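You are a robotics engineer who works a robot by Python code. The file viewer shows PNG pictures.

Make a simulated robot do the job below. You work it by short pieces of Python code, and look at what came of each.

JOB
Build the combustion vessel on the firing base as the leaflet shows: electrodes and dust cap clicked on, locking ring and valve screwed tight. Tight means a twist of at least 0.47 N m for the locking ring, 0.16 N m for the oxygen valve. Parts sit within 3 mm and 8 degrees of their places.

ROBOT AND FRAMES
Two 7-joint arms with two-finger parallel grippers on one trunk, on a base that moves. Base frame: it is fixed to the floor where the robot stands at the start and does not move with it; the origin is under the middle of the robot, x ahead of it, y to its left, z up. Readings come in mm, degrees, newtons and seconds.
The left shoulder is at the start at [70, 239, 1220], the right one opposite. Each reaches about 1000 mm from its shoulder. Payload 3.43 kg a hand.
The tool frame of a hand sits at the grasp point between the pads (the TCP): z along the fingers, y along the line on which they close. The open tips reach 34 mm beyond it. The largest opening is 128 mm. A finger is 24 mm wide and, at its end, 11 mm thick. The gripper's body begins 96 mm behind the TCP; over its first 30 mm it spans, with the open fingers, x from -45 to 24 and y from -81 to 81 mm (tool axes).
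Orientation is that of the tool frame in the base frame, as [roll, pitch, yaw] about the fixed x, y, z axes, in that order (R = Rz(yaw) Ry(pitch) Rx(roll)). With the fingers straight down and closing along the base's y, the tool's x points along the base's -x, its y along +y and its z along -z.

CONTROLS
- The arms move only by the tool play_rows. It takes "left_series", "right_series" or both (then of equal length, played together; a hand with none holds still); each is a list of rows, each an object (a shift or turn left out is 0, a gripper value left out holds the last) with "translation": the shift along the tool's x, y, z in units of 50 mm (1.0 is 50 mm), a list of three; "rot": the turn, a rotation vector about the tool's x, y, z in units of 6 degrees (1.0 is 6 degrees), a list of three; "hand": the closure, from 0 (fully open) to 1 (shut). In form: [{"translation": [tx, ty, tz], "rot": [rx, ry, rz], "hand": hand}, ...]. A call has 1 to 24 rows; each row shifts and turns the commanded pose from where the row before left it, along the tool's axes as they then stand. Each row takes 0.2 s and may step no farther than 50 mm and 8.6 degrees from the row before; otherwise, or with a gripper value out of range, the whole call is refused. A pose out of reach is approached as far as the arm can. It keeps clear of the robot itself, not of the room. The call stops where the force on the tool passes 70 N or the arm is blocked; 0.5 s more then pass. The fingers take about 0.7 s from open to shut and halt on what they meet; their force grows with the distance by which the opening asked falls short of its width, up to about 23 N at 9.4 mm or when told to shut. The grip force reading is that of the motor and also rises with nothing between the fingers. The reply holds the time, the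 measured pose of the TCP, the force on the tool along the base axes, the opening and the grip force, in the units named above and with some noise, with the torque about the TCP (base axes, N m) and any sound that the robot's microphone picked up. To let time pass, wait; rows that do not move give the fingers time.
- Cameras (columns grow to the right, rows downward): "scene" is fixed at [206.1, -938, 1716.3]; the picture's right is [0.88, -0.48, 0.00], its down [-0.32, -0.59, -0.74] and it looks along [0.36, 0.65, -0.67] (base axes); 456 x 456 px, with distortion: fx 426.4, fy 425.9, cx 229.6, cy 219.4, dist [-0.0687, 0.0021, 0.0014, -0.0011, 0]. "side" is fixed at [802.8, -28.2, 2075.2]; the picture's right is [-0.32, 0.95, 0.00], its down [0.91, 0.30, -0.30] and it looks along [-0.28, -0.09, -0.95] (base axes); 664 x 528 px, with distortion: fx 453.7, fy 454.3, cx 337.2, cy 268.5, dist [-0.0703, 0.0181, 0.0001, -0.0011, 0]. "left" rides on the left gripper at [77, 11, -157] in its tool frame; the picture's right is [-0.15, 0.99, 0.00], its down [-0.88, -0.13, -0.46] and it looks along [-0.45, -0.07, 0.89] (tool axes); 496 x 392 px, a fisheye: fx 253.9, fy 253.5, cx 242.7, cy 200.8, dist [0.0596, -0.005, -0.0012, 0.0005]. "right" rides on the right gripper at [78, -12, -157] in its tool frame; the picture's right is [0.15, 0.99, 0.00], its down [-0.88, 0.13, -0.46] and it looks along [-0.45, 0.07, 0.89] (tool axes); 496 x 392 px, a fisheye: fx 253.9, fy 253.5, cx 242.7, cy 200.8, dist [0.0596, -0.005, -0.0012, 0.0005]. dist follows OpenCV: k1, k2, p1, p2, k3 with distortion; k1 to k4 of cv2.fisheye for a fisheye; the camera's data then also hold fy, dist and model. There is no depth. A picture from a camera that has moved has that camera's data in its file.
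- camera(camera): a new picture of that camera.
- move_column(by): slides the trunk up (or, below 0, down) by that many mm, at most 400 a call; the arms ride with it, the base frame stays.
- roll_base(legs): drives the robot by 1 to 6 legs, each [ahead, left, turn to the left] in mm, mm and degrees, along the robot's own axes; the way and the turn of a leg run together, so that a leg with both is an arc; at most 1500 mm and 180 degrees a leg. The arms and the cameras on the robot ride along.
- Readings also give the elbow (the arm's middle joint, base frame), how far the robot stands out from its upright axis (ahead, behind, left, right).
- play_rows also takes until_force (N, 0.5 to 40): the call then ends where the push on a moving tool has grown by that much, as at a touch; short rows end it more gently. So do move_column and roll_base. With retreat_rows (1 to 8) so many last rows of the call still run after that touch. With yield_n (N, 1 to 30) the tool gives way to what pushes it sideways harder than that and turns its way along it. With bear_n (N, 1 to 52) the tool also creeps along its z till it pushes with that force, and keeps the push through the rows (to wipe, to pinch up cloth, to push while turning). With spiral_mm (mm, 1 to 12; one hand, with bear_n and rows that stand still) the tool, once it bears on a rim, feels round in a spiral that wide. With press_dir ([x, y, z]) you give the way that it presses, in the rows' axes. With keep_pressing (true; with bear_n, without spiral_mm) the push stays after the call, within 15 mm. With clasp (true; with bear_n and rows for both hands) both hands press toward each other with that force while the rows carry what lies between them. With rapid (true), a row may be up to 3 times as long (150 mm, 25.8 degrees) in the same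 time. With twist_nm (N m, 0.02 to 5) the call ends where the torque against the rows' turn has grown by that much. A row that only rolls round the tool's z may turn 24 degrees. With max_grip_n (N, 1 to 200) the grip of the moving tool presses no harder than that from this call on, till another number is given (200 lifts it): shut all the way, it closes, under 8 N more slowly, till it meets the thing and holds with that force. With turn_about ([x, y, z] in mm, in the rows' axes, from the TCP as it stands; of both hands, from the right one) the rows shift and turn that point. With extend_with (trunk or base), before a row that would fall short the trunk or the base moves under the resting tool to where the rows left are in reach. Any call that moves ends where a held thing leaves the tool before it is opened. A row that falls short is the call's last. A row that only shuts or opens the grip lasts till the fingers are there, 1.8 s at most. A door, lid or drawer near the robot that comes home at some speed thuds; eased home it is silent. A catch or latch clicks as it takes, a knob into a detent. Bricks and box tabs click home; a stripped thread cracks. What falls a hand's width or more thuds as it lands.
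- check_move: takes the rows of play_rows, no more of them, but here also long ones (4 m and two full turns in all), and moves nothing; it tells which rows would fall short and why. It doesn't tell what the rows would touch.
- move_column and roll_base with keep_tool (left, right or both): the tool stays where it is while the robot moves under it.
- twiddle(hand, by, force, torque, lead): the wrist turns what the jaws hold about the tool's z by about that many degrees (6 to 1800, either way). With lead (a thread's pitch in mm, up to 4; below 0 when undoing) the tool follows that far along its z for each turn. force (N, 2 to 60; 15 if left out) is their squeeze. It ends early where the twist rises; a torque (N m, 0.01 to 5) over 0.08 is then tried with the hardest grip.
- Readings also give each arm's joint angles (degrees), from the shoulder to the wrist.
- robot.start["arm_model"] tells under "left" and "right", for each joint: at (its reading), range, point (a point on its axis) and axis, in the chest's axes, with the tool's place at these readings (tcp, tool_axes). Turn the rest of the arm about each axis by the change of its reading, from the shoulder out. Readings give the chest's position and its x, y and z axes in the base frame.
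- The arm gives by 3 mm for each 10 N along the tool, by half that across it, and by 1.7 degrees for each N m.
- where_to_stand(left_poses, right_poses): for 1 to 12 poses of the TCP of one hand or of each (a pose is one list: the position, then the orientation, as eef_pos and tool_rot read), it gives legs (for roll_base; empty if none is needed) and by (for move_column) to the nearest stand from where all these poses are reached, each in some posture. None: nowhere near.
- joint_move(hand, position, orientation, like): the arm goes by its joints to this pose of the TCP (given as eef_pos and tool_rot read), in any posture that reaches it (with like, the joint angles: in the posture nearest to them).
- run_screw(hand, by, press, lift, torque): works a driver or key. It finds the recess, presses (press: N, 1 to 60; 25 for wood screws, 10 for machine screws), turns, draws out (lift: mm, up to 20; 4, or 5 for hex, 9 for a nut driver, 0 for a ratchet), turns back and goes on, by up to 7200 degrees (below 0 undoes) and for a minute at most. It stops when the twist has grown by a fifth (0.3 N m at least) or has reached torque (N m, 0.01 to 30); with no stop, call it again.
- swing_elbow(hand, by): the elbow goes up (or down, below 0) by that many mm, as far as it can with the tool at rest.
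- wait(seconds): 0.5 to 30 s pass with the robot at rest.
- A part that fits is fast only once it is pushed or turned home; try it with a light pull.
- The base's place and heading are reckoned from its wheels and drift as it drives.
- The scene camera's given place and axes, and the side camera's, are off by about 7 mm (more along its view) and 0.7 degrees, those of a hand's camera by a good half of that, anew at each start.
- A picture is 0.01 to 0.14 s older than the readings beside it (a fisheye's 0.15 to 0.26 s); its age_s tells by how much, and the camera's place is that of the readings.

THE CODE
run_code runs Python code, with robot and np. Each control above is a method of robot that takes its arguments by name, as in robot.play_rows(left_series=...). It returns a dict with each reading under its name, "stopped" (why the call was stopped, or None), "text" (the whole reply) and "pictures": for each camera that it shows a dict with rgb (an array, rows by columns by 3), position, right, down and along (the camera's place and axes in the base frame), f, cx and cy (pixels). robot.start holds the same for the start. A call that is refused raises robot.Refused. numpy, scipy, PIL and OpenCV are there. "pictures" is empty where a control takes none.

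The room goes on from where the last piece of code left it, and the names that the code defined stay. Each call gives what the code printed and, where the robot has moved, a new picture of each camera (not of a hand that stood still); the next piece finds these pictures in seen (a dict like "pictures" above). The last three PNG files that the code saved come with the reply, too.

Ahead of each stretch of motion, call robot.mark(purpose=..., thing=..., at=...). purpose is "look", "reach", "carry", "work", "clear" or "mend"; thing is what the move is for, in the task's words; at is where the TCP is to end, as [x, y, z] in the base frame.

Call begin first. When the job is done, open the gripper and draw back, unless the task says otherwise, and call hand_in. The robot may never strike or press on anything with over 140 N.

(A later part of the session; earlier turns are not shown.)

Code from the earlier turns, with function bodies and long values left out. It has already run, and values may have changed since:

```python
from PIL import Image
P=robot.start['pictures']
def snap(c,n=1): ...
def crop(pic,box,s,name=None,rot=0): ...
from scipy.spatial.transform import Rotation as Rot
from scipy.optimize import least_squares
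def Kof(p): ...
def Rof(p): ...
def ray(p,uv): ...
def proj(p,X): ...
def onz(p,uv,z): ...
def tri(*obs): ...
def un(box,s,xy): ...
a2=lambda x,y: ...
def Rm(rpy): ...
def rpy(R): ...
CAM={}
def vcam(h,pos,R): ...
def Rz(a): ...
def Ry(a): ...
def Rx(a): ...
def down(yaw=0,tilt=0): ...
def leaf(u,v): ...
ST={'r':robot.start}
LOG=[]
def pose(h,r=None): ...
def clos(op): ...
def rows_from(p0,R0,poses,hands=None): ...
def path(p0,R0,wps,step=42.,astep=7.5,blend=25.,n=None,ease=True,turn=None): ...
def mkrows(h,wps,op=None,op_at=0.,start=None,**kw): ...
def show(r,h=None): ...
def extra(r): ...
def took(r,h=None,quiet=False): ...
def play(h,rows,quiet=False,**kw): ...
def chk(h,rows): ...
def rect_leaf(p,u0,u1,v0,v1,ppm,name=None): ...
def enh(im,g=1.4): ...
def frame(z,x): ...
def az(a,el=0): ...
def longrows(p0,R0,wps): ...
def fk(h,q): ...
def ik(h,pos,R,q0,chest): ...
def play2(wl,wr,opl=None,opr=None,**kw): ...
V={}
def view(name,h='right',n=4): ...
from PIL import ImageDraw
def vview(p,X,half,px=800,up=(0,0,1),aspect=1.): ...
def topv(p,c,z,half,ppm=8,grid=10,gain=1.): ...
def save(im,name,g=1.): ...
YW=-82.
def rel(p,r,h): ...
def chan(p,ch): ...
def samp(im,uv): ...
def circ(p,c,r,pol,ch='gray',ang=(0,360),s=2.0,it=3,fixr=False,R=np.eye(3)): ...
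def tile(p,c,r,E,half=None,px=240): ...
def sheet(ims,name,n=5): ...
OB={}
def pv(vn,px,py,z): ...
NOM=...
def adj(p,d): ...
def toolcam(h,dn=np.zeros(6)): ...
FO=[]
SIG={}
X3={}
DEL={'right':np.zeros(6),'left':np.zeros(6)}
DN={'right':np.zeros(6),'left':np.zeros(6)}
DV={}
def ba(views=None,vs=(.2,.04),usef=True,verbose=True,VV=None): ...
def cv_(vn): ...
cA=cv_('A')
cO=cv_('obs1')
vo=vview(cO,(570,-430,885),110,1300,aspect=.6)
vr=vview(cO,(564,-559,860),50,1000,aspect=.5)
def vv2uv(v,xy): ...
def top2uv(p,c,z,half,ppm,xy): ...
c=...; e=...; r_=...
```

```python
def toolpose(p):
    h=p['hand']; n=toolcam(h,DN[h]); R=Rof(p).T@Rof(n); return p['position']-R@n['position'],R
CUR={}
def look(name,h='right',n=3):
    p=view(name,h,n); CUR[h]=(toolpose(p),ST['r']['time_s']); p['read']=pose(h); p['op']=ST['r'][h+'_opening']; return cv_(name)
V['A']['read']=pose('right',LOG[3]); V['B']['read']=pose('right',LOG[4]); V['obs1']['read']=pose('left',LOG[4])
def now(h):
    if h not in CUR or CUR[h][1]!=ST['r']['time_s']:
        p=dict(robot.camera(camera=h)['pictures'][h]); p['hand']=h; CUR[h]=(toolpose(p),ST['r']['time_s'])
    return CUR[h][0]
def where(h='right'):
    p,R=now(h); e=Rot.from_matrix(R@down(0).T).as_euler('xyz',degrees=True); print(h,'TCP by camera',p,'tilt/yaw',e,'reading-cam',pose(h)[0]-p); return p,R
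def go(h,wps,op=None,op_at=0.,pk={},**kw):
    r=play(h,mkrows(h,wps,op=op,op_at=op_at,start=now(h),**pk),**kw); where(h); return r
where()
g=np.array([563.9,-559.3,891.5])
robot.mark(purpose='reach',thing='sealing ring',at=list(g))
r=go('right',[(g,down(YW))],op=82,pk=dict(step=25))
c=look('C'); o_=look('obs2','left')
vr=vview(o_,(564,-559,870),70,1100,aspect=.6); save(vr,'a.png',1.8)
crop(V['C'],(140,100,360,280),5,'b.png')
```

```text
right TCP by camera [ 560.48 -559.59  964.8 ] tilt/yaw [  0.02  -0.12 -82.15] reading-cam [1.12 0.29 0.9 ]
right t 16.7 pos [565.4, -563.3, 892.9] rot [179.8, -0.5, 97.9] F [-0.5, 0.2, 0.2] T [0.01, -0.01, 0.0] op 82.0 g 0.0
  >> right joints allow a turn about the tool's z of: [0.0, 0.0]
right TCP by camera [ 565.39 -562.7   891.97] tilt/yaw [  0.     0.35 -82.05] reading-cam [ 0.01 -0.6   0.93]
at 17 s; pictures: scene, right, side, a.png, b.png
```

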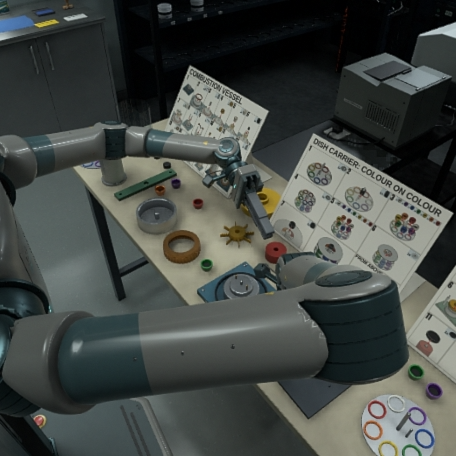

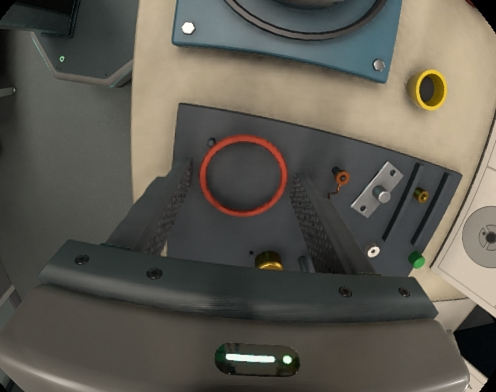

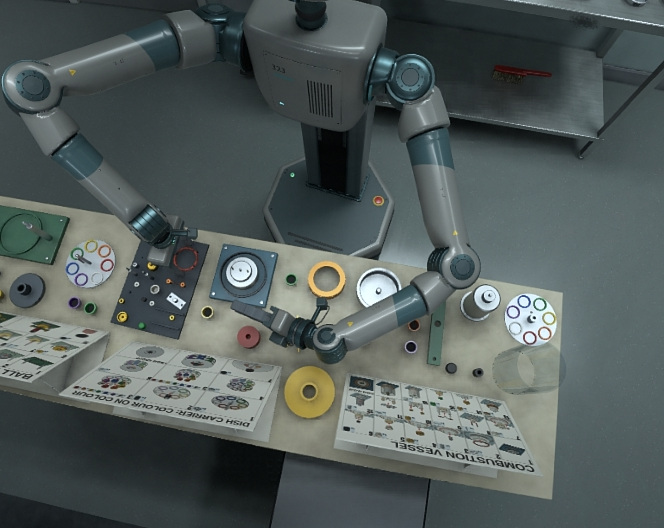

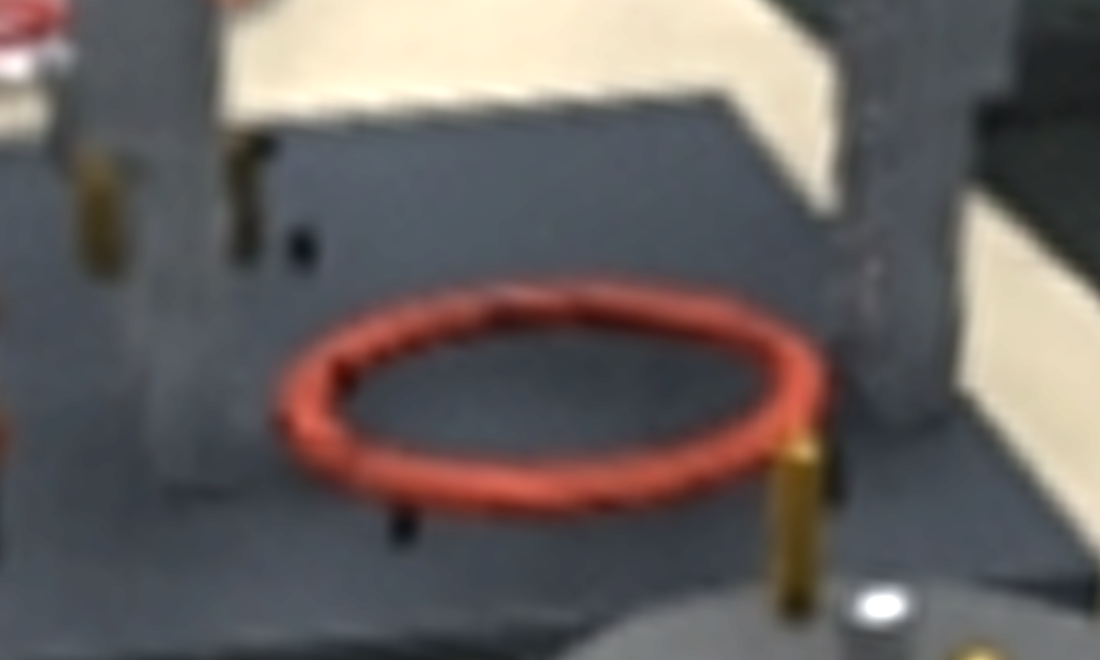

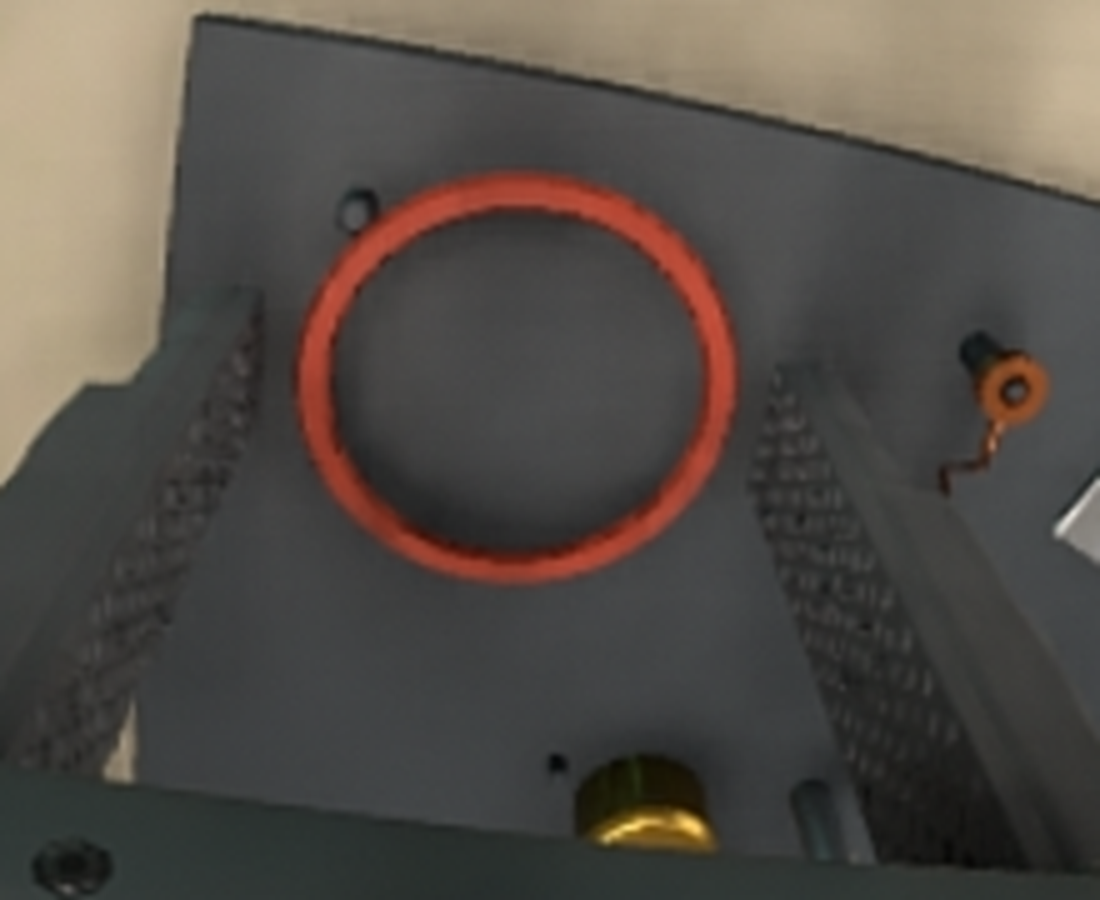

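```python
print(ST['r']['right_joint angles'],ST['r']['right_elbow'])
def draw(v,lines,col=(0,255,255),g=1.):
    im=Image.fromarray(enh(v['rgb'],g)) if isinstance(v,dict) and 'im' not in v else v['im']; d=ImageDraw.Draw(im)
    for L_ in lines:
        q=proj(v,L_); d.line([tuple(x) for x in q],fill=col,width=1)
    v['im']=im; return im
def fing(p,R,op,h=40):
    out=[]
    for s in (-1,1):
        y0=s*op/2; y1=s*(op/2+11)
        out.append([p+R@np.array(c) for c in [(12,y0,34-h),(12,y0,34),(-12,y0,34),(-12,y0,34-h)]])
        out.append([p+R@np.array(c) for c in [(12,y0,34),(12,y1,34),(-12,y1,34),(-12,y0,34)]])
    return out
def ring(c,r,R=np.eye(3)):
    a=np.linspace(0,2*np.pi,60); return np.array(c)+np.c_[r*np.cos(a),r*np.sin(a),0*a]@R.T
def cyl(c,r,z0,z1): return [ring([c[0],c[1],z0],r),ring([c[0],c[1],z1],r)]
p,R=now('right')
vr=vview(o_,(564,-559,870),70,1100,aspect=.6); draw(vr,fing(p,R,82)+[ring(X3['oring'],32.3)],g=1.8).save('a.png')
def autofeat(vn,spec,show=None):
    ims=[]; c_=cv_(vn)
    for k,(r0,pol,ch) in spec.items():
        c,r_,e,E=circ(c_,X3[k],r0,pol,ch,s=3 if pol==0 else 1.6)
        if E is None or e>.45: print('skip',k,e); continue
        OB[k,vn]=proj(c_,c)[0]; ims.append(tile(c_,c,r_,E,px=150)); print(k,c-X3[k],round(r_,2),round(e,2))
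    if show: sheet(ims,show,8)
SPEC={'oring':(32.3,0,'red'),'ins1':(6.6,-1,'gray'),'ins2':(6.6,-1,'gray'),'bh1':(2.7,1,'gray'),'bh2':(2.7,1,'gray'),'eye1':(2.5,1,'r'),'cap':(7.7,-1,'green'),'snr':(4.1,-1,'gray'),'sfr':(4.1,-1,'r'),'ycup':(15.2,0,'r'),'valve':(11.7,-1,'r'),'post':(5.9,-1,'gray')}
autofeat('C',{k:SPEC[k] for k in ('oring','ins1','bh1','bh2','cap','snr','ycup')},'b.png')
OB['tnl','C']=un((140,100),5,(194,15))
o=ba()
ch=np.array(ST['r']['chest position'])
for tgt in [(555,-385,1130),(555,-385,940),(630,-690,890),(775,-660,890),(563,-560,1130)]:
    print(tgt,*ik('right',np.array(tgt),down(YW),np.array([105,25,88,100,75,85,-20.]),ch))
```

```text
[-65.7, 146.8, 38.8, 112.8, -82.8, 48.4, -30.4] [431.9, -783.0, 1348.6]
oring [ 1.44 -1.82  0.  ] 32.25 0.3
ins1 [ 1.79 -1.44  0.  ] 6.67 0.13
bh1 [ 1.58 -1.22  0.  ] 2.78 0.16
bh2 [ 1.43 -1.43  0.  ] 2.74 0.11
cap [ 1.87 -1.27  0.  ] 7.74 0.18
snr [ 1.02 -1.82  0.  ] 4.01 0.16
ycup [ 1.05 -1.27  0.  ] 14.93 0.08
cost 28.5 n 59 right [ 0.38 -0.32  2.49  0.32  0.02  0.09] sd [0.7  0.72 0.73 0.14 0.15 0.12] left [ 1.36 -0.99 -4.02  0.25 -0.33 -0.03] finger [-0.05 -0.28]
A [-0.1  -0.13  0.17 -0.03  0.05  0.  ]
B [ 0.26  0.41 -0.01  0.08 -0.07  0.02]
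C [-0.18 -0.37 -0.2  -0.06  0.03 -0.02]
obs1 [ 0.01 -0.   -0.02  0.   -0.   -0.  ]
oring [ 564.39 -559.86  862.08] sd [0.35 0.37 1.03] {}
ins1 [ 712.92 -597.98  861.1 ] sd [0.65 0.52 1.25] {}
ins2 [ 677.6  -662.47  860.78] sd [0.93 0.7  2.17] {}
bh1 [ 689.24 -517.95  856.23] sd [0.57 0.41 1.21] {}
bh2 [ 677.65 -558.35  856.37] sd [0.52 0.42 1.19] {}
eye1 [ 637.09 -533.69  871.68] sd [0.49 0.39 1.35] {}
cap [ 778.77 -596.72  865.57] sd [0.91 0.62 1.34] {}
snr [ 497.75 -463.39  866.11] sd [0.55 0.49 1.25] {}
valve [ 613.88 -641.14  869.9 ] sd [0.6  0.7  1.68] {}
post [ 628.43 -688.54  869.39] sd [0.82 1.09 2.1 ] {}
ycup [ 685.18 -440.26  866.05] sd [0.77 0.54 1.4 ] {}
sfr [ 632.77 -443.53  865.38] sd [0.56 0.55 1.28] {'A': [-0.4, -0.1], 'obs1': [-0.2, 0.4]}
tnl [ 501.54 -517.64  853.93] sd [0.53 0.49 1.33] {}
tnr [ 519.7  -716.93  852.36] sd [0.68 1.   1.62] {}
e1tip [ 646.77 -629.72  919.87] sd [0.74 0.69 1.53] {}
pRt [ 558.28 -406.49  918.15] sd [0.66 0.9  1.18] {}
pRb [ 558.02 -407.48  903.5 ] sd [0.66 0.88 1.21] {}
pCt [ 555.16 -385.74  913.86] sd [0.69 0.94 1.2 ] {}
pCb [ 555.09 -386.45  903.11] sd [0.68 0.93 1.22] {}
pLt [ 552.07 -365.5   918.41] sd [0.71 1.01 1.22] {}
pLb [ 551.94 -365.49  903.59] sd [0.71 0.98 1.25] {}
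sfl [ 613.41 -308.68  865.  ] sd [0.82 1.1  1.47] {'A': [-0.0, 0.5]}
fingers [[0.1, 0.3], [0.0, 0.5], [-0.4, -0.0], [0.4, 0.1], [-0.2, 0.6], [0.2, -0.2], [-0.2, -0.3], [0.1, -0.1], [0.3, -0.2], [-0.4, -0.1]]
(555, -385, 1130) [142.25 -23.   147.   124.79  81.21  70.87 172.  ] 191.1695248178524 [ 352.58 -415.77 1522.81]
(555, -385, 940) [117.8  -23.   147.   115.82  92.2   68.12 172.  ] 172.64408900239476 [ 453.45 -416.06 1385.48]
(630, -690, 890) [111.71 -15.22 139.96 106.27  90.01  43.33 172.  ] 45.71313534092047 [ 484.2  -474.94 1354.53]
(775, -660, 890) [109.86 -11.53 147.    90.55  94.11  34.56 172.  ] 100.26700344923903 [ 493.26 -498.95 1340.91]
(563, -560, 1130) [146.51 -23.   147.   127.7   78.71  49.47 172.  ] 100.63670781385646 [ 329.5  -415.73 1541.74]
at 17 s; pictures: a.png, b.png
```

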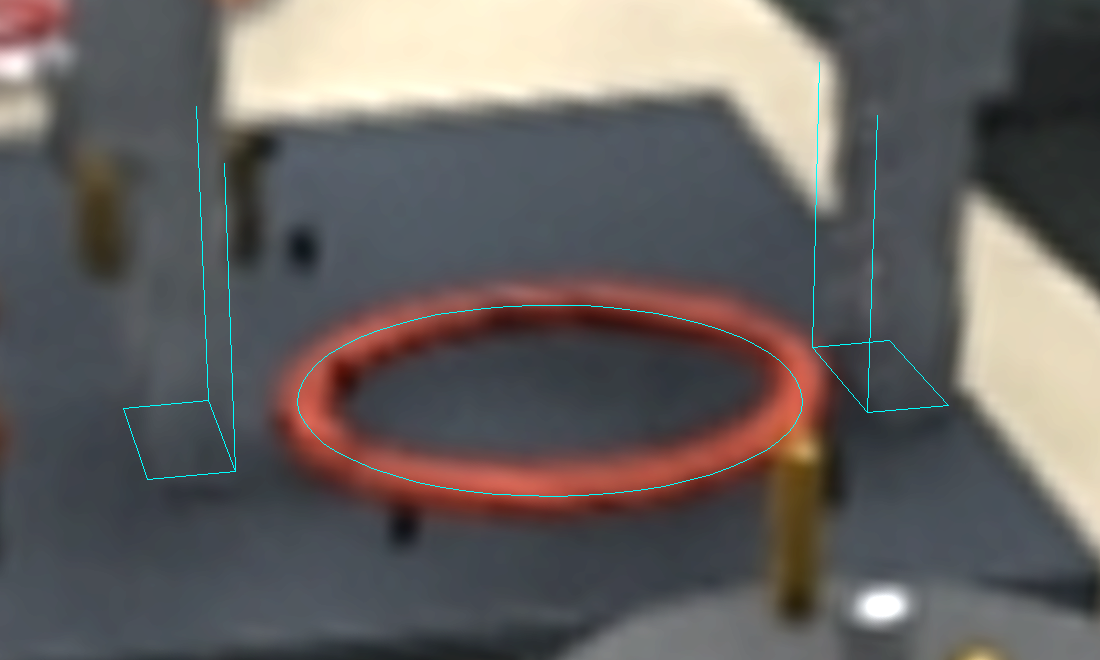

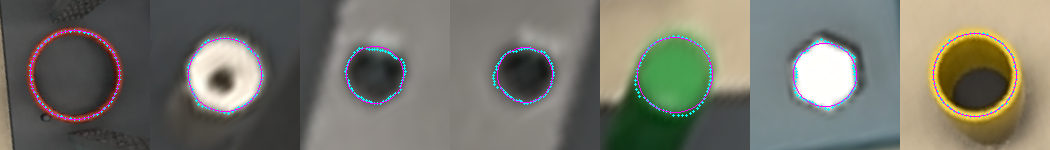

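```python
qs=np.array([100,25,-100,100,-70,80,-30.])
for tgt in [(555,-385,1100),(555,-385,1000),(555,-385,930),(630,-690,890),(775,-660,890),(720,-520,890),(563,-560,1050)]:
    print(tgt,*ik('right',np.array(tgt),down(YW),qs,ch))
p,R=now('right')
print(robot.check_move(right_series=longrows(p,R,[((565,-562,1000),R),((555,-385,1000),R),((555,-385,930),R)]))['text'])
o=ba(vs=(.6,.12),verbose=False); print(DV, X3['oring'],X3['pCb'],X3['tnl'])
```

```text
(555, -385, 1100) [110.64  23.8  -99.38 106.39 -71.89  84.02 -17.92] 0.002386230841523917 [ 466.61 -710.58 1360.93]
(555, -385, 1000) [ 102.27   23.51 -103.88  108.95  -81.88   77.95  -14.8 ] 0.0041596257028656165 [ 483.82 -709.12 1301.71]
(555, -385, 930) [  95.93   22.85 -106.82  108.37  -89.12   74.43  -13.44] 0.00546301335086002 [ 491.79 -704.95 1255.82]
(630, -690, 890) [  93.71   51.9  -110.95   95.75  -89.26   71.88  -54.72] 0.0041929168596520645 [ 374.59 -885.75 1230.23]
(775, -660, 890) [  89.37   32.07 -107.44   58.23  -80.7    74.77  -73.04] 0.01393228831535163 [ 465.64 -768.53 1209.28]
(720, -520, 890) [  91.44   27.57 -108.75   76.77  -84.22   72.75  -49.93] 0.004870546248970186 [ 480.37 -738.32 1222.64]
(563, -560, 1050) [ 106.97   45.89 -102.89  113.31  -79.21   84.87  -32.4 ] 0.002995563952579839 [ 395.1  -852.69 1309.97]
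right hand would fall short: row 2, 3 (row 2: joint 1, 2 at its end (1 is at the shoulder); short by 110.0 mm and 0.0 degrees; another posture of the arm reaches the last pose; with extend_with the robot looks for a place from which the rows are in reach)
cost 12.7 n 59 right [0.94 0.86 2.9  0.13 0.15 0.08] sd [0.79 0.79 0.75 0.18 0.18 0.13] left [ 1.43 -0.2  -2.68  0.13 -0.29  0.06] finger [-0.08 -0.32]
{'A': array([-0.1 , -0.23,  0.46, -0.03,  0.09, -0.01]), 'B': array([ 0.33,  0.67, -0.05,  0.1 , -0.09,  0.06]), 'obs1': array([ 0.06, -0.01, -0.11,  0.02, -0.03,  0.01]), 'C': array([-0.29, -0.4 , -0.43, -0.05,  0.02, -0.08])} [ 564.57 -560.31  862.39] [ 555.7  -387.25  903.18] [ 501.82 -518.06  854.34]
at 17 s; pictures: scene, side
```

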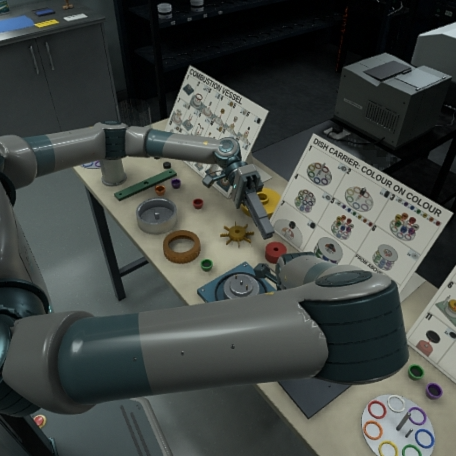

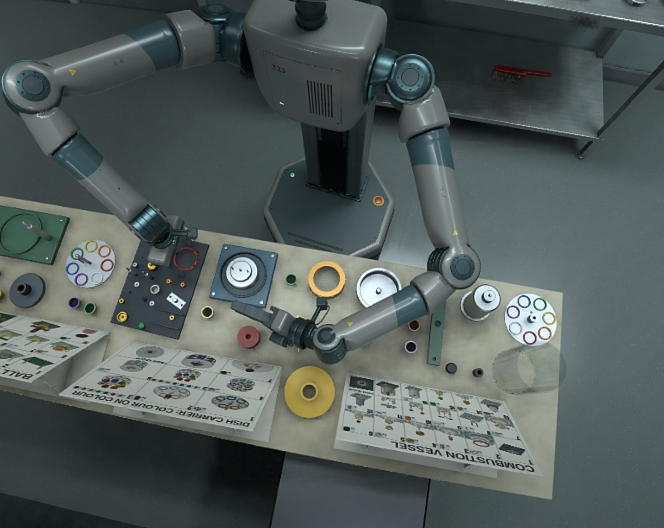

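```python
def grip(h,n,hand=1.,rows=1):
    return play(h,[{'hand':hand}]*rows,max_grip_n=n)
robot.mark(purpose='reach',thing='sealing ring',at=list(now('right')[0]))
r=grip('right',12)
c=look('C2'); 
cc,r_,e,E=circ(c,X3['oring'],32.3,0,'red',s=3,ang=[(50,140),(230,320)]); p,R=now('right'); print('ring in tool',(cc-p)@R,r_,e)
crop(V['C2'],(140,100,360,280),5,'a.png')
if 60<r['right_opening']<75:
    robot.mark(purpose='carry',thing='sealing ring',at=[555,-387,1040])
    r=go('right',[(p+[0,-2,70],down(YW)),((430,-730,1070),down(YW))],pk=dict(blend=50))
    print(r['right_joint angles'])
```

```text
right t 17.8 pos [565.3, -562.9, 893.1] rot [179.9, -0.3, 97.9] F [-0.1, 0.4, 0.3] T [0.01, -0.03, 0.03] op 68.5 g 10.9
  >> right joints allow a turn about the tool's z of: [0.0, 0.0]
ring in tool [ 0.2  -0.1  30.77] 32.30880018246992 0.2658815760688945
right t 20.1 pos [432.3, -728.1, 1068.7] rot [-179.8, 0.1, 98.5] F [0.1, -0.6, -0.8] T [-0.01, 0.0, -0.03] op 68.5 g 11.0
  >> right joints allow a turn about the tool's z of: [240.0, -120.0]
right TCP by camera [ 430.37 -727.98 1069.58] tilt/yaw [ -0.17  -0.19 -81.59] reading-cam [ 1.93 -0.12 -0.88]
[-27.5, 112.3, 30.8, 130.8, -74.2, 78.3, -48.3]
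at 20 s; pictures: scene, right, side, a.png
```

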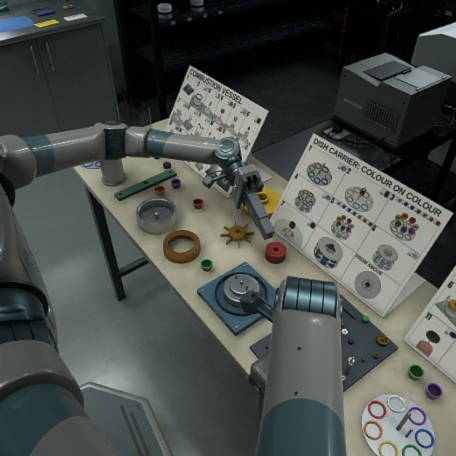

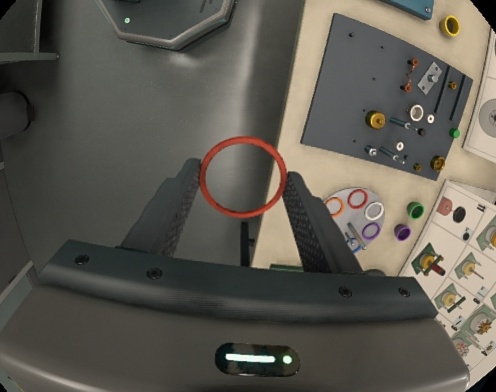

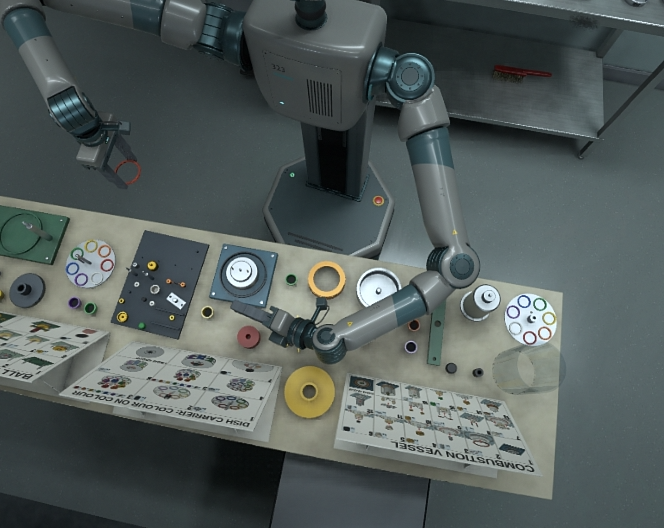

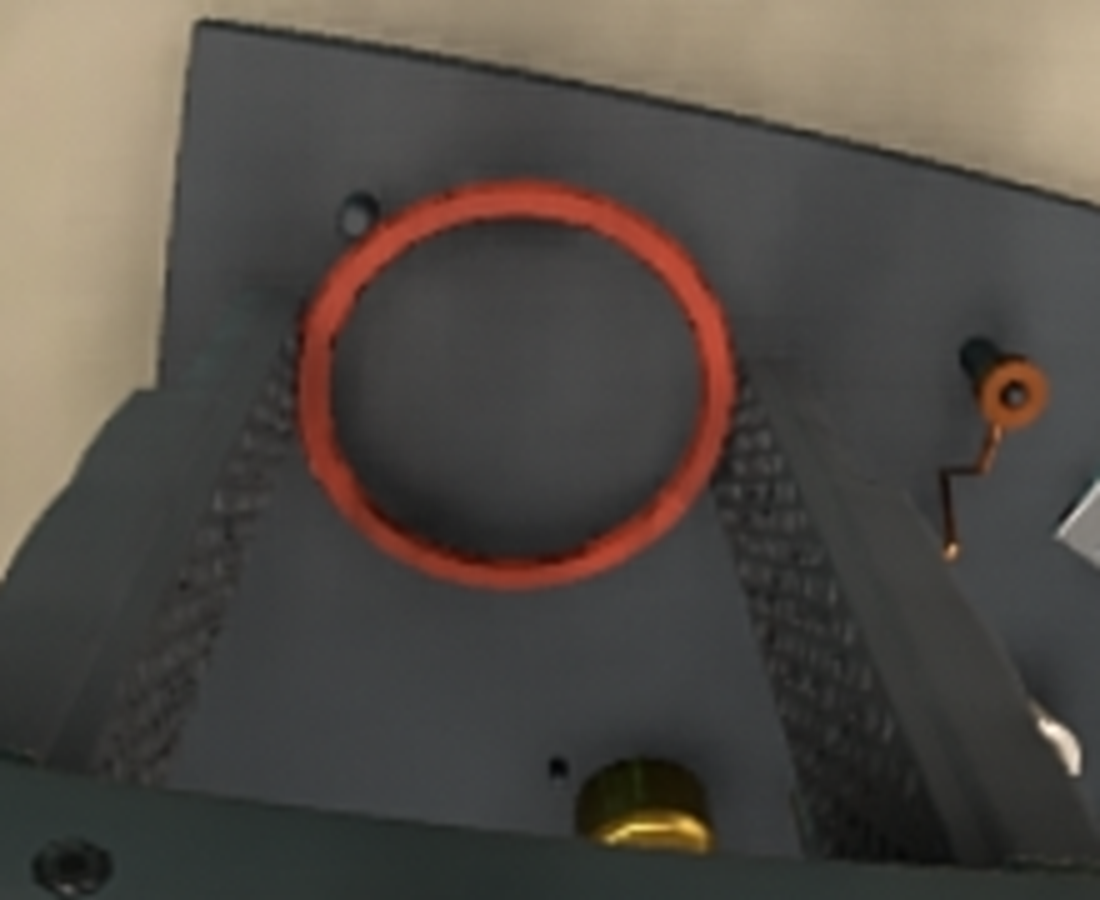

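```python
c=look('D')
try:
    r=took(robot.joint_move(hand='right',position=[555,-395,1030],orientation=[float(x) for x in rpy(down(YW))],like=[105,24,-102,108,-79,80,-16]),'right')
    print(r['right_joint angles'],r['right_elbow'])
    c=look('E'); where()
except robot.Refused as e: print('refused',e)
```

```text
refused it found no way there; nothing moved
at 20 s; pictures: scene, side
```

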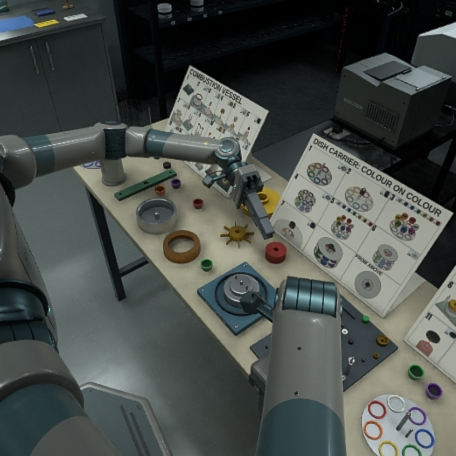

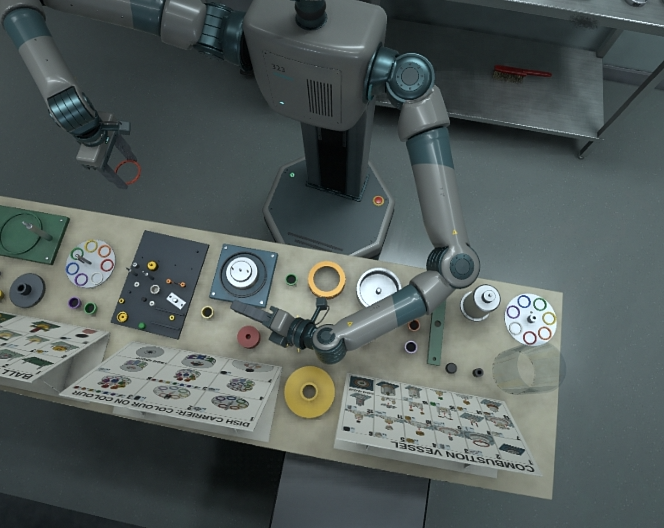

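```python
q0=np.array(ST['r']['right_joint angles']); ch=np.array(ST['r']['chest position'])
def devi(q0,q1,verbose=False):
    a=fk('right',q0)[0]+ch; b=fk('right',q1)[0]+ch; out=[]
    for u in np.linspace(0,1,21):
        p,R,_=fk('right',q0+(q1-q0)*u); p=p+ch; s=np.clip((p-a)@(b-a)/((b-a)@(b-a)+1e-9),0,1)
        out.append((np.linalg.norm(p-a-s*(b-a)),p[2],np.degrees(np.arccos(-R[2,2]))))
        if verbose and round(u*20)%2==0: print(p,out[-1][2])
    o=np.array(out); return o[:,0].max().round(),(min(a[2],b[2])-o[:,1].min()).round(),o[:,2].max().round()
for tgt in [(555,-395,1030),(555,-395,1100),(520,-500,1060),(500,-580,1060),(470,-650,1070),(440,-715,1070)]:
    for seed in ([105,24,-102,108,-79,80,-16],[90,40,-80,120,-70,90,-30]):
        q1,e,el=ik('right',np.array(tgt),down(YW),np.array(seed,float),ch); print(tgt,q1.round(),round(e,1),devi(q0,q1))
q1=ik('right',np.array((555,-395,1030)),down(YW),np.array([105,24,-102,108,-79,80,-16.]),ch)[0]; devi(q0,q1,True)
```

```text
code26:7: RuntimeWarning: invalid value encountered in arccos
  out.append((np.linalg.norm(p-a-s*(b-a)),p[2],np.degrees(np.arccos(-R[2,2]))))
(555, -395, 1030) [ 105.   25. -102.  109.  -79.   80.  -16.] 0.0 (np.float64(89.0), np.float64(57.0), np.float64(nan))
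(555, -395, 1030) [ 93.  26. -88. 109. -86.  93. -14.] 0.0 (np.float64(99.0), np.float64(66.0), np.float64(nan))
(555, -395, 1100) [110.  25. -99. 107. -72.  85. -18.] 0.0 (np.float64(79.0), np.float64(69.0), np.float64(nan))
(555, -395, 1100) [100.  25. -85. 107. -79.  96. -15.] 0.0 (np.float64(87.0), np.float64(75.0), np.float64(nan))
(520, -500, 1060) [ 109.   40. -102.  120.  -77.   83.  -20.] 0.0 (np.float64(69.0), np.float64(60.0), np.float64(nan))
(520, -500, 1060) [ 95.  41. -84. 120. -82.  96. -18.] 0.0 (np.float64(73.0), np.float64(63.0), np.float64(nan))
(500, -580, 1060) [ 110.   52. -103.  125.  -78.   86.  -27.] 0.0 (np.float64(63.0), np.float64(53.0), np.float64(nan))
(500, -580, 1060) [ 94.  53. -83. 125. -81.  97. -25.] 0.0 (np.float64(62.0), np.float64(51.0), np.float64(nan))
(470, -650, 1070) [ 112.   64. -102.  128.  -78.   90.  -34.] 0.0 (np.float64(62.0), np.float64(48.0), np.float64(nan))
(470, -650, 1070) [ 94.  64. -80. 128. -80. 100. -32.] 0.0 (np.float64(65.0), np.float64(42.0), np.float64(nan))
(440, -715, 1070) [ 112.   74. -100.  130.  -78.   95.  -43.] 0.0 (np.float64(77.0), np.float64(35.0), np.float64(nan))
(440, -715, 1070) [ 93.  74. -78. 130. -80. 101. -42.] 0.0 (np.float64(77.0), np.float64(28.0), np.float64(nan))
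[ 430.99 -724.6  1072.71] 0.2528843797214206
[ 423.67 -758.09 1058.98] 6.332954919970078
[ 423.49 -763.93 1033.14] 14.14286217553363
[ 435.26 -741.79 1004.5 ] 22.230288432036417
[ 457.25 -695.27  982.69] 29.34383976217393
[ 482.95 -631.5   973.5 ] 34.209789395480065
[ 504.9  -560.14  976.85] 35.69230691514694
[ 519.05 -491.95  987.86] 33.01201080552733
[ 527.24 -437.05 1000.66] 25.920406624172507
[ 536.49 -403.32 1013.07] 14.699580063206424
[ 555. -395. 1030.] nan
at 20 s; pictures: none, as the robot has not moved
```

```python
tgt=np.array([478,-635,1060.])
q1,e,el=ik('right',tgt,down(YW),np.array([90,60,-80,126,-80,98,-30.]),ch); print(q1,devi(q0,q1))
try:
    r=took(robot.joint_move(hand='right',position=[float(x) for x in tgt],orientation=[float(x) for x in rpy(down(YW))],like=[float(x) for x in q1]),'right')
    print(r['right_joint angles'],r['right_elbow'])
    c=look('E'); where()
except robot.Refused as e: print('refused',e)
```

```text
[ 91.88  61.21 -79.12 127.65 -81.35  99.28 -30.75] (np.float64(66.0), np.float64(41.0), np.float64(nan))
refused it found no way there; nothing moved
at 20 s; pictures: scene, side
```

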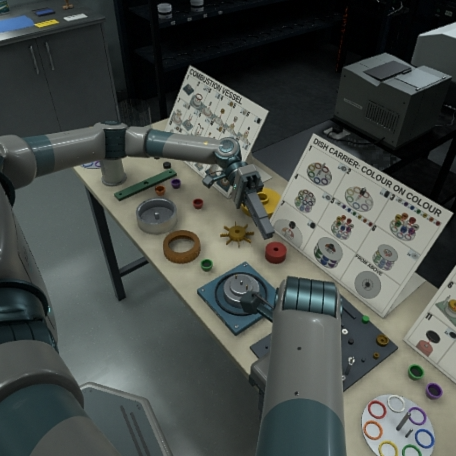

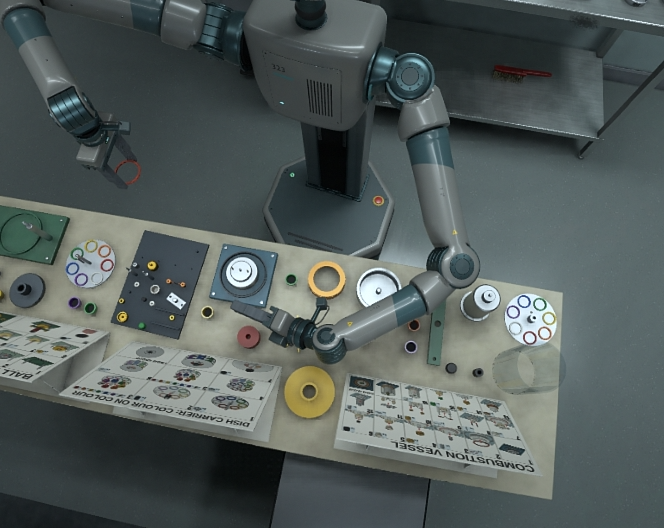

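```python
def devi(q0,q1):
    a=fk('right',q0)[0]+ch; b=fk('right',q1)[0]+ch; out=[]
    for u in np.linspace(0,1,21):
        p,R,_=fk('right',q0+(q1-q0)*u); p=p+ch; s=np.clip((p-a)@(b-a)/((b-a)@(b-a)+1e-9),0,1)
        out.append((np.linalg.norm(p-a-s*(b-a)),p[2],np.degrees(np.arccos(min(1,-R[2,2])))))
    o=np.array(out); return np.array([o[:,0].max(),min(a[2],b[2])-o[:,1].min(),o[:,1].min(),o[:,2].max()]).round()
done=False
for tgt,seed in [((490,-610,1020),[80,60,-75,126,-88,100,-28]),((460,-680,1020),[70,70,-62,126,-88,104,-35]),((420,-740,1030),[55,78,-48,128,-85,104,-42]),((380,-780,1040),[35,82,-30,130,-80,102,-48])]:
    q1,e,el=ik('right',np.array(tgt,float),down(YW),np.array(seed,float),ch); print(tgt,q1.round(),devi(q0,q1))
    try:
        r=took(robot.joint_move(hand='right',position=[float(x) for x in tgt],orientation=[float(x) for x in rpy(down(YW))],like=[float(x) for x in q1]),'right')
        print(r['right_joint angles'],r['right_elbow']); done=True; break
    except robot.Refused as e: print('refused',e)
if done: c=look('E'); where()
```

```text
(490, -610, 1020) [ 82.  57. -74. 127. -88. 100. -28.] [ 75.  30. 990.  14.]
refused it found no way there; nothing moved
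(460, -680, 1020) [ 71.  67. -61. 130. -88. 104. -37.] [  80.   15. 1005.    8.]
refused it found no way there; nothing moved
(420, -740, 1030) [ 58.  77. -46. 132. -86. 104. -45.] [  66.    3. 1027.    3.]
refused it found no way there; nothing moved
(380, -780, 1040) [ 38.  88. -27. 134. -83.  99. -52.] [  29.   -0. 1040.    2.]
right t 24.6 pos [380.2, -781.4, 1039.4] rot [-179.9, -0.2, 97.9] F [0.1, 0.0, 0.6] T [0.01, 0.0, 0.0] op 68.5 g 10.6
[33.2, 87.5, -21.1, 134.9, -82.8, 100.0, -51.3] [124.2, -997.2, 1217.3]
right TCP by camera [ 379.84 -780.33 1039.95] tilt/yaw [ -0.17   0.12 -82.14] reading-cam [ 0.36 -1.07 -0.55]
at 25 s; pictures: scene, right, side
```

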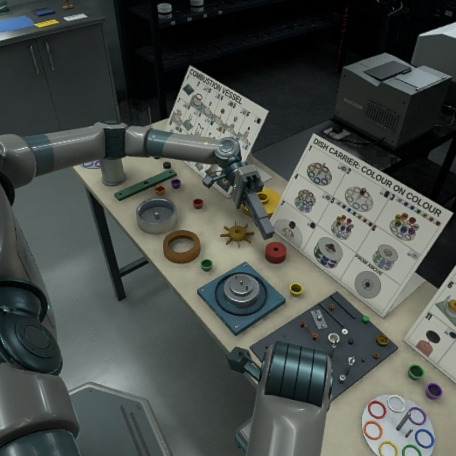

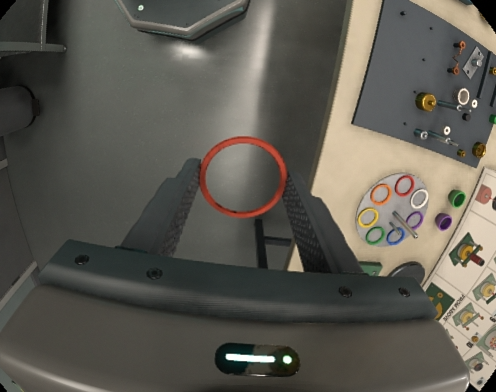

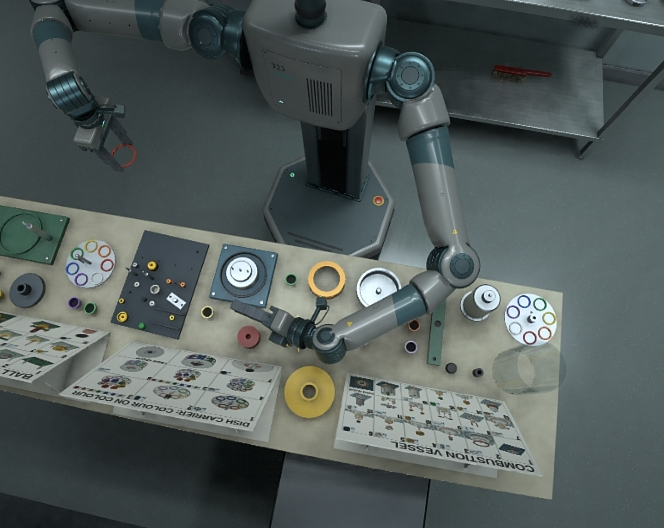

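```python
p,R=now('right')
for wps in ([((555,-395,1000),R),((555,-385,930),R),((775,-660,890),R)],[((420,-690,1000),R),((555,-395,1000),R),((555,-385,930),R),((775,-660,890),R)]):
    print(robot.check_move(right_series=longrows(p,R,wps))['text'])
rows=mkrows('right',[((430,-670,1005),down(YW)),((555,-392,985),down(YW))],start=(p,R),step=35,blend=60); chk('right',rows)
```

```text
every row is in reach
every row is in reach
every row is in reach
at 25 s; pictures: scene, side
```

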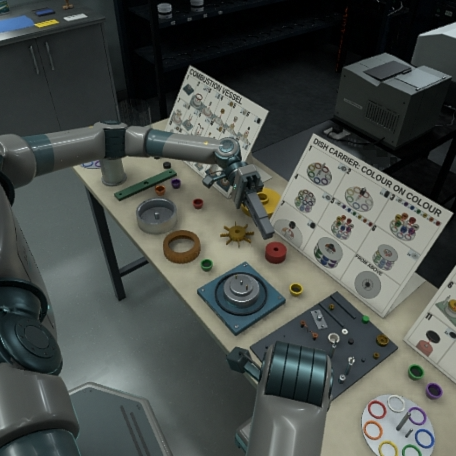

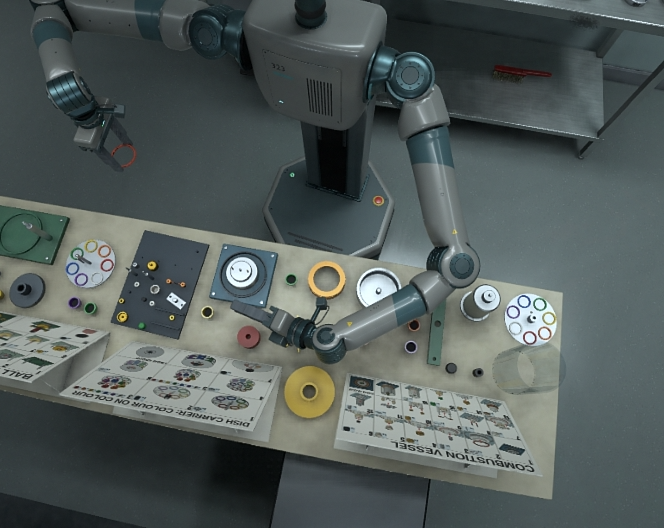

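```python
robot.mark(purpose='carry',thing='sealing ring',at=[555.5,-386.5,970])
r=go('right',[((430,-670,1010),down(YW)),((555.5,-386.5,1000),down(YW)),((555.5,-386.5,970),down(YW))],pk=dict(step=38,blend=60))
print(r['right_joint angles'],r['right_elbow'])
c=look('F'); o_=look('obs3','left')
topv(c,(555,-385),903,70,8,10,1.0).save('a.png')
save(vview(o_,(555,-386,915),60,1000,aspect=.8),'b.png',1.6)
```

```text
right t 28.6 pos [557.9, -387.5, 969.7] rot [179.8, 0.0, 98.2] F [-1.2, 0.2, -0.8] T [0.01, 0.01, -0.06] op 68.5 g 10.8
  >> right joints allow a turn about the tool's z of: [190.0, -150.0]
right TCP by camera [ 556.64 -386.91  968.03] tilt/yaw [  0.14  -0.11 -81.79] reading-cam [ 1.26 -0.59  1.67]
[81.1, 24.2, -81.0, 109.5, -96.5, 97.5, -14.2] [483.7, -716.3, 1166.1]
at 29 s; pictures: scene, right, side, a.png, b.png
```

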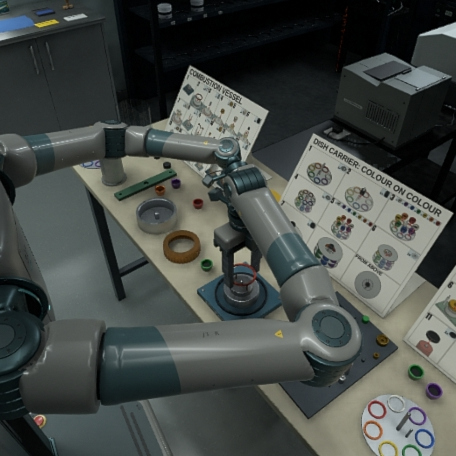

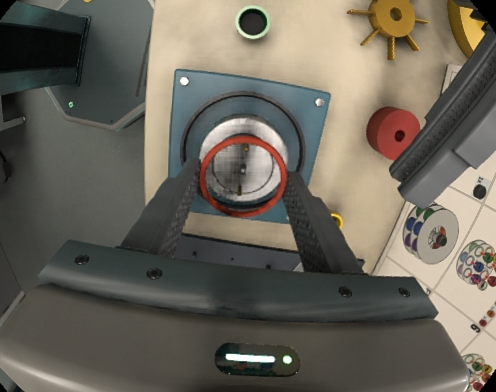

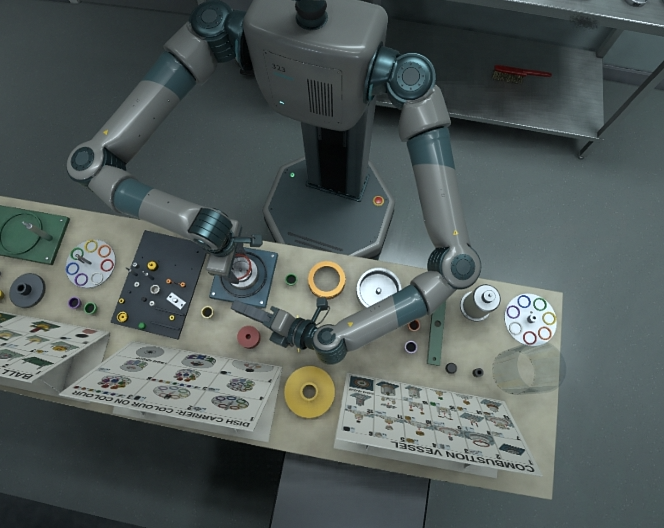

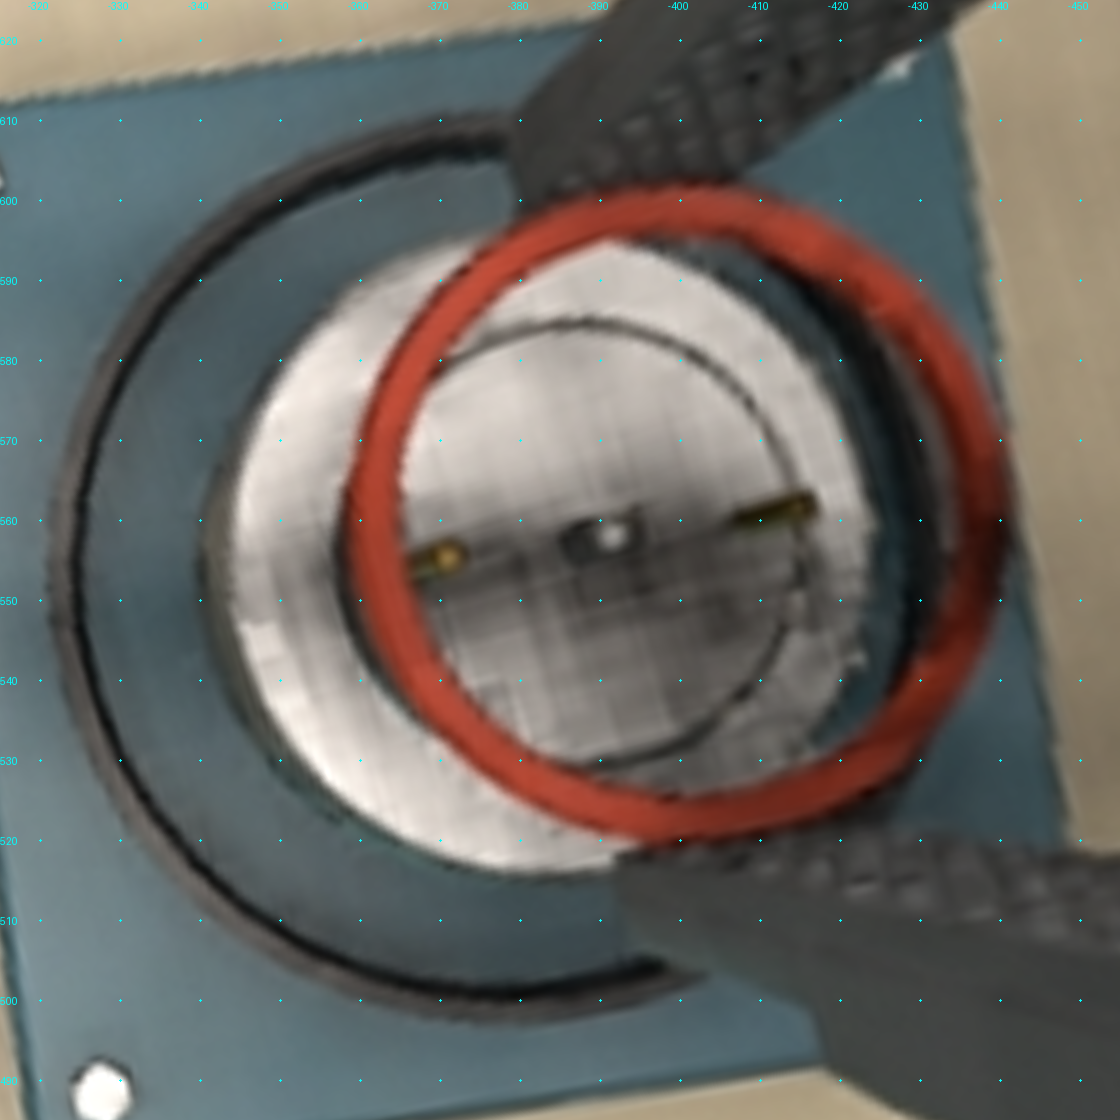

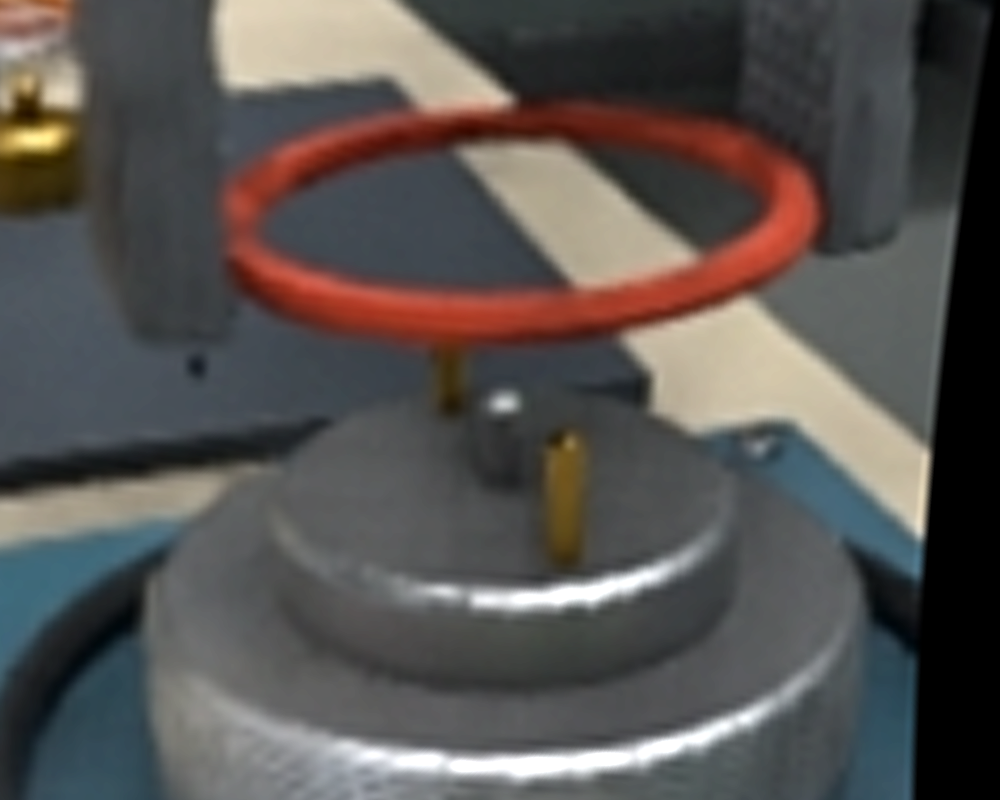

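```python
cF=cv_('F')
for k,xy in {'pRt':(797,507),'pCt':(611,536),'pLt':(449,557)}.items(): OB[k,'F']=top2uv(cF,(555,-385),903,70,8,xy)
X3['snl']=onz(cv_('A'),OB['snl','A'],865.5)
X3['gcup']=onz(cF,(252.5,21.5),866)
SPEC.update({'snl':(4.1,-1,'gray'),'sfl':(4.1,-1,'gray'),'gcup':(15,0,'g')})
autofeat('F',{k:SPEC[k] for k in ('snl','sfl','gcup')},'a.png')
autofeat('A',{k:SPEC[k] for k in ('snl','gcup')},'b.png')
autofeat('D',{k:SPEC[k] for k in ('ins1','ins2','bh1','bh2','cap','ycup','valve')},'c.png')
vo3=vview(cv_('obs3'),(555,-386,915),60,1000,aspect=.8)
for (k,vn) in list(OB):
    if k=='oring' and vn not in('A','B','C','obs1'): del OB[k,vn]
o=ba(vs=(.7,.13))
```

```text
snl [ 1.38 -0.62  0.  ] 4.0 0.16
sfl [ 0.91 -1.11  0.  ] 4.09 0.4
gcup [-0.13  0.12  0.  ] 14.89 0.09
snl [0.03 0.84 0.  ] 3.54 0.17
gcup [-1.9   3.56  0.  ] 16.79 0.38
ins1 [-1.99 -1.54  0.  ] 6.77 0.12
ins2 [-1.66 -1.58  0.  ] 6.63 0.29
bh1 [-2.25 -2.    0.  ] 2.81 0.12
bh2 [-1.96 -2.14  0.  ] 2.85 0.16
cap [-2.11 -1.24  0.  ] 7.45 0.17
ycup [-2.74 -2.26  0.  ] 15.13 0.09
valve [-1.46 -1.55  0.  ] 12.15 0.36
cost 15.5 n 74 right [0.98 1.14 2.89 0.03 0.18 0.03] sd [0.7  0.76 0.75 0.17 0.16 0.11] left [ 1.16  0.31 -2.13  0.05 -0.35  0.09] finger [-0.07 -0.31]
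A [-0.24 -0.23  0.51  0.01  0.14 -0.02]
B [ 0.35  0.88  0.13  0.13 -0.07  0.06]
C [-0.32 -0.36 -0.2  -0.    0.04 -0.07]
D [ 0.41 -0.09 -0.28 -0.09 -0.09 -0.11]
F [-0.38 -0.25 -0.22 -0.05  0.04  0.07]
obs1 [ 0.06  0.02 -0.12  0.01 -0.05  0.01]
oring [ 564.54 -560.6   862.17] sd [0.61 0.63 1.26] {}
ins1 [ 712.91 -599.09  860.58] sd [0.95 0.75 1.47] {}
ins2 [ 677.57 -663.55  860.06] sd [1.06 0.83 1.86] {}
bh1 [ 689.53 -519.07  855.81] sd [0.85 0.67 1.42] {'obs1': [0.4, 0.3]}
bh2 [ 677.92 -559.49  855.78] sd [0.82 0.68 1.39] {}
eye1 [ 637.32 -534.69  871.61] sd [0.75 0.64 1.52] {}
cap [ 778.54 -597.91  865.04] sd [1.21 0.81 1.59] {}
snr [ 498.17 -464.    866.49] sd [0.67 0.67 1.38] {}
valve [ 613.88 -641.91  869.85] sd [0.81 0.8  1.6 ] {}
post [ 628.36 -689.4   868.96] sd [1.03 1.28 2.31] {}
ycup [ 685.74 -441.33  865.78] sd [0.97 0.78 1.63] {}
sfr [ 633.29 -444.54  865.17] sd [0.74 0.73 1.37] {}
tnl [ 501.8  -518.23  854.26] sd [0.69 0.68 1.48] {}
tnr [ 519.48 -717.53  852.31] sd [0.88 1.25 1.92] {}
e1tip [ 646.77 -630.44  920.04] sd [0.94 0.89 1.67] {}
pRt [ 559.09 -407.37  918.15] sd [0.69 0.81 1.19] {}
pRb [ 558.84 -408.51  903.57] sd [0.75 0.94 1.24] {}
pCt [ 556.05 -387.04  913.94] sd [0.71 0.82 1.22] {}
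pCb [ 555.96 -387.55  903.17] sd [0.76 0.97 1.25] {}
pLt [ 553.08 -366.69  918.48] sd [0.72 0.81 1.23] {}
pLb [ 552.86 -366.63  903.63] sd [0.78 1.   1.27] {}
sfl [ 614.27 -310.34  864.48] sd [0.86 0.94 1.49] {'A': [-0.1, 0.4]}
snl [ 479.26 -329.68  866.28] sd [0.92 0.98 1.79] {}
gcup [ 526.96 -257.63  868.67] sd [0.86 1.11 1.81] {}
fingers [[0.1, 0.3], [0.1, 0.4], [-0.3, -0.1], [0.3, 0.1], [-0.2, 0.6], [0.2, -0.3], [-0.1, -0.3], [-0.0, -0.1], [0.3, -0.3], [-0.3, -0.2]]
at 29 s; pictures: a.png, b.png, c.png
```

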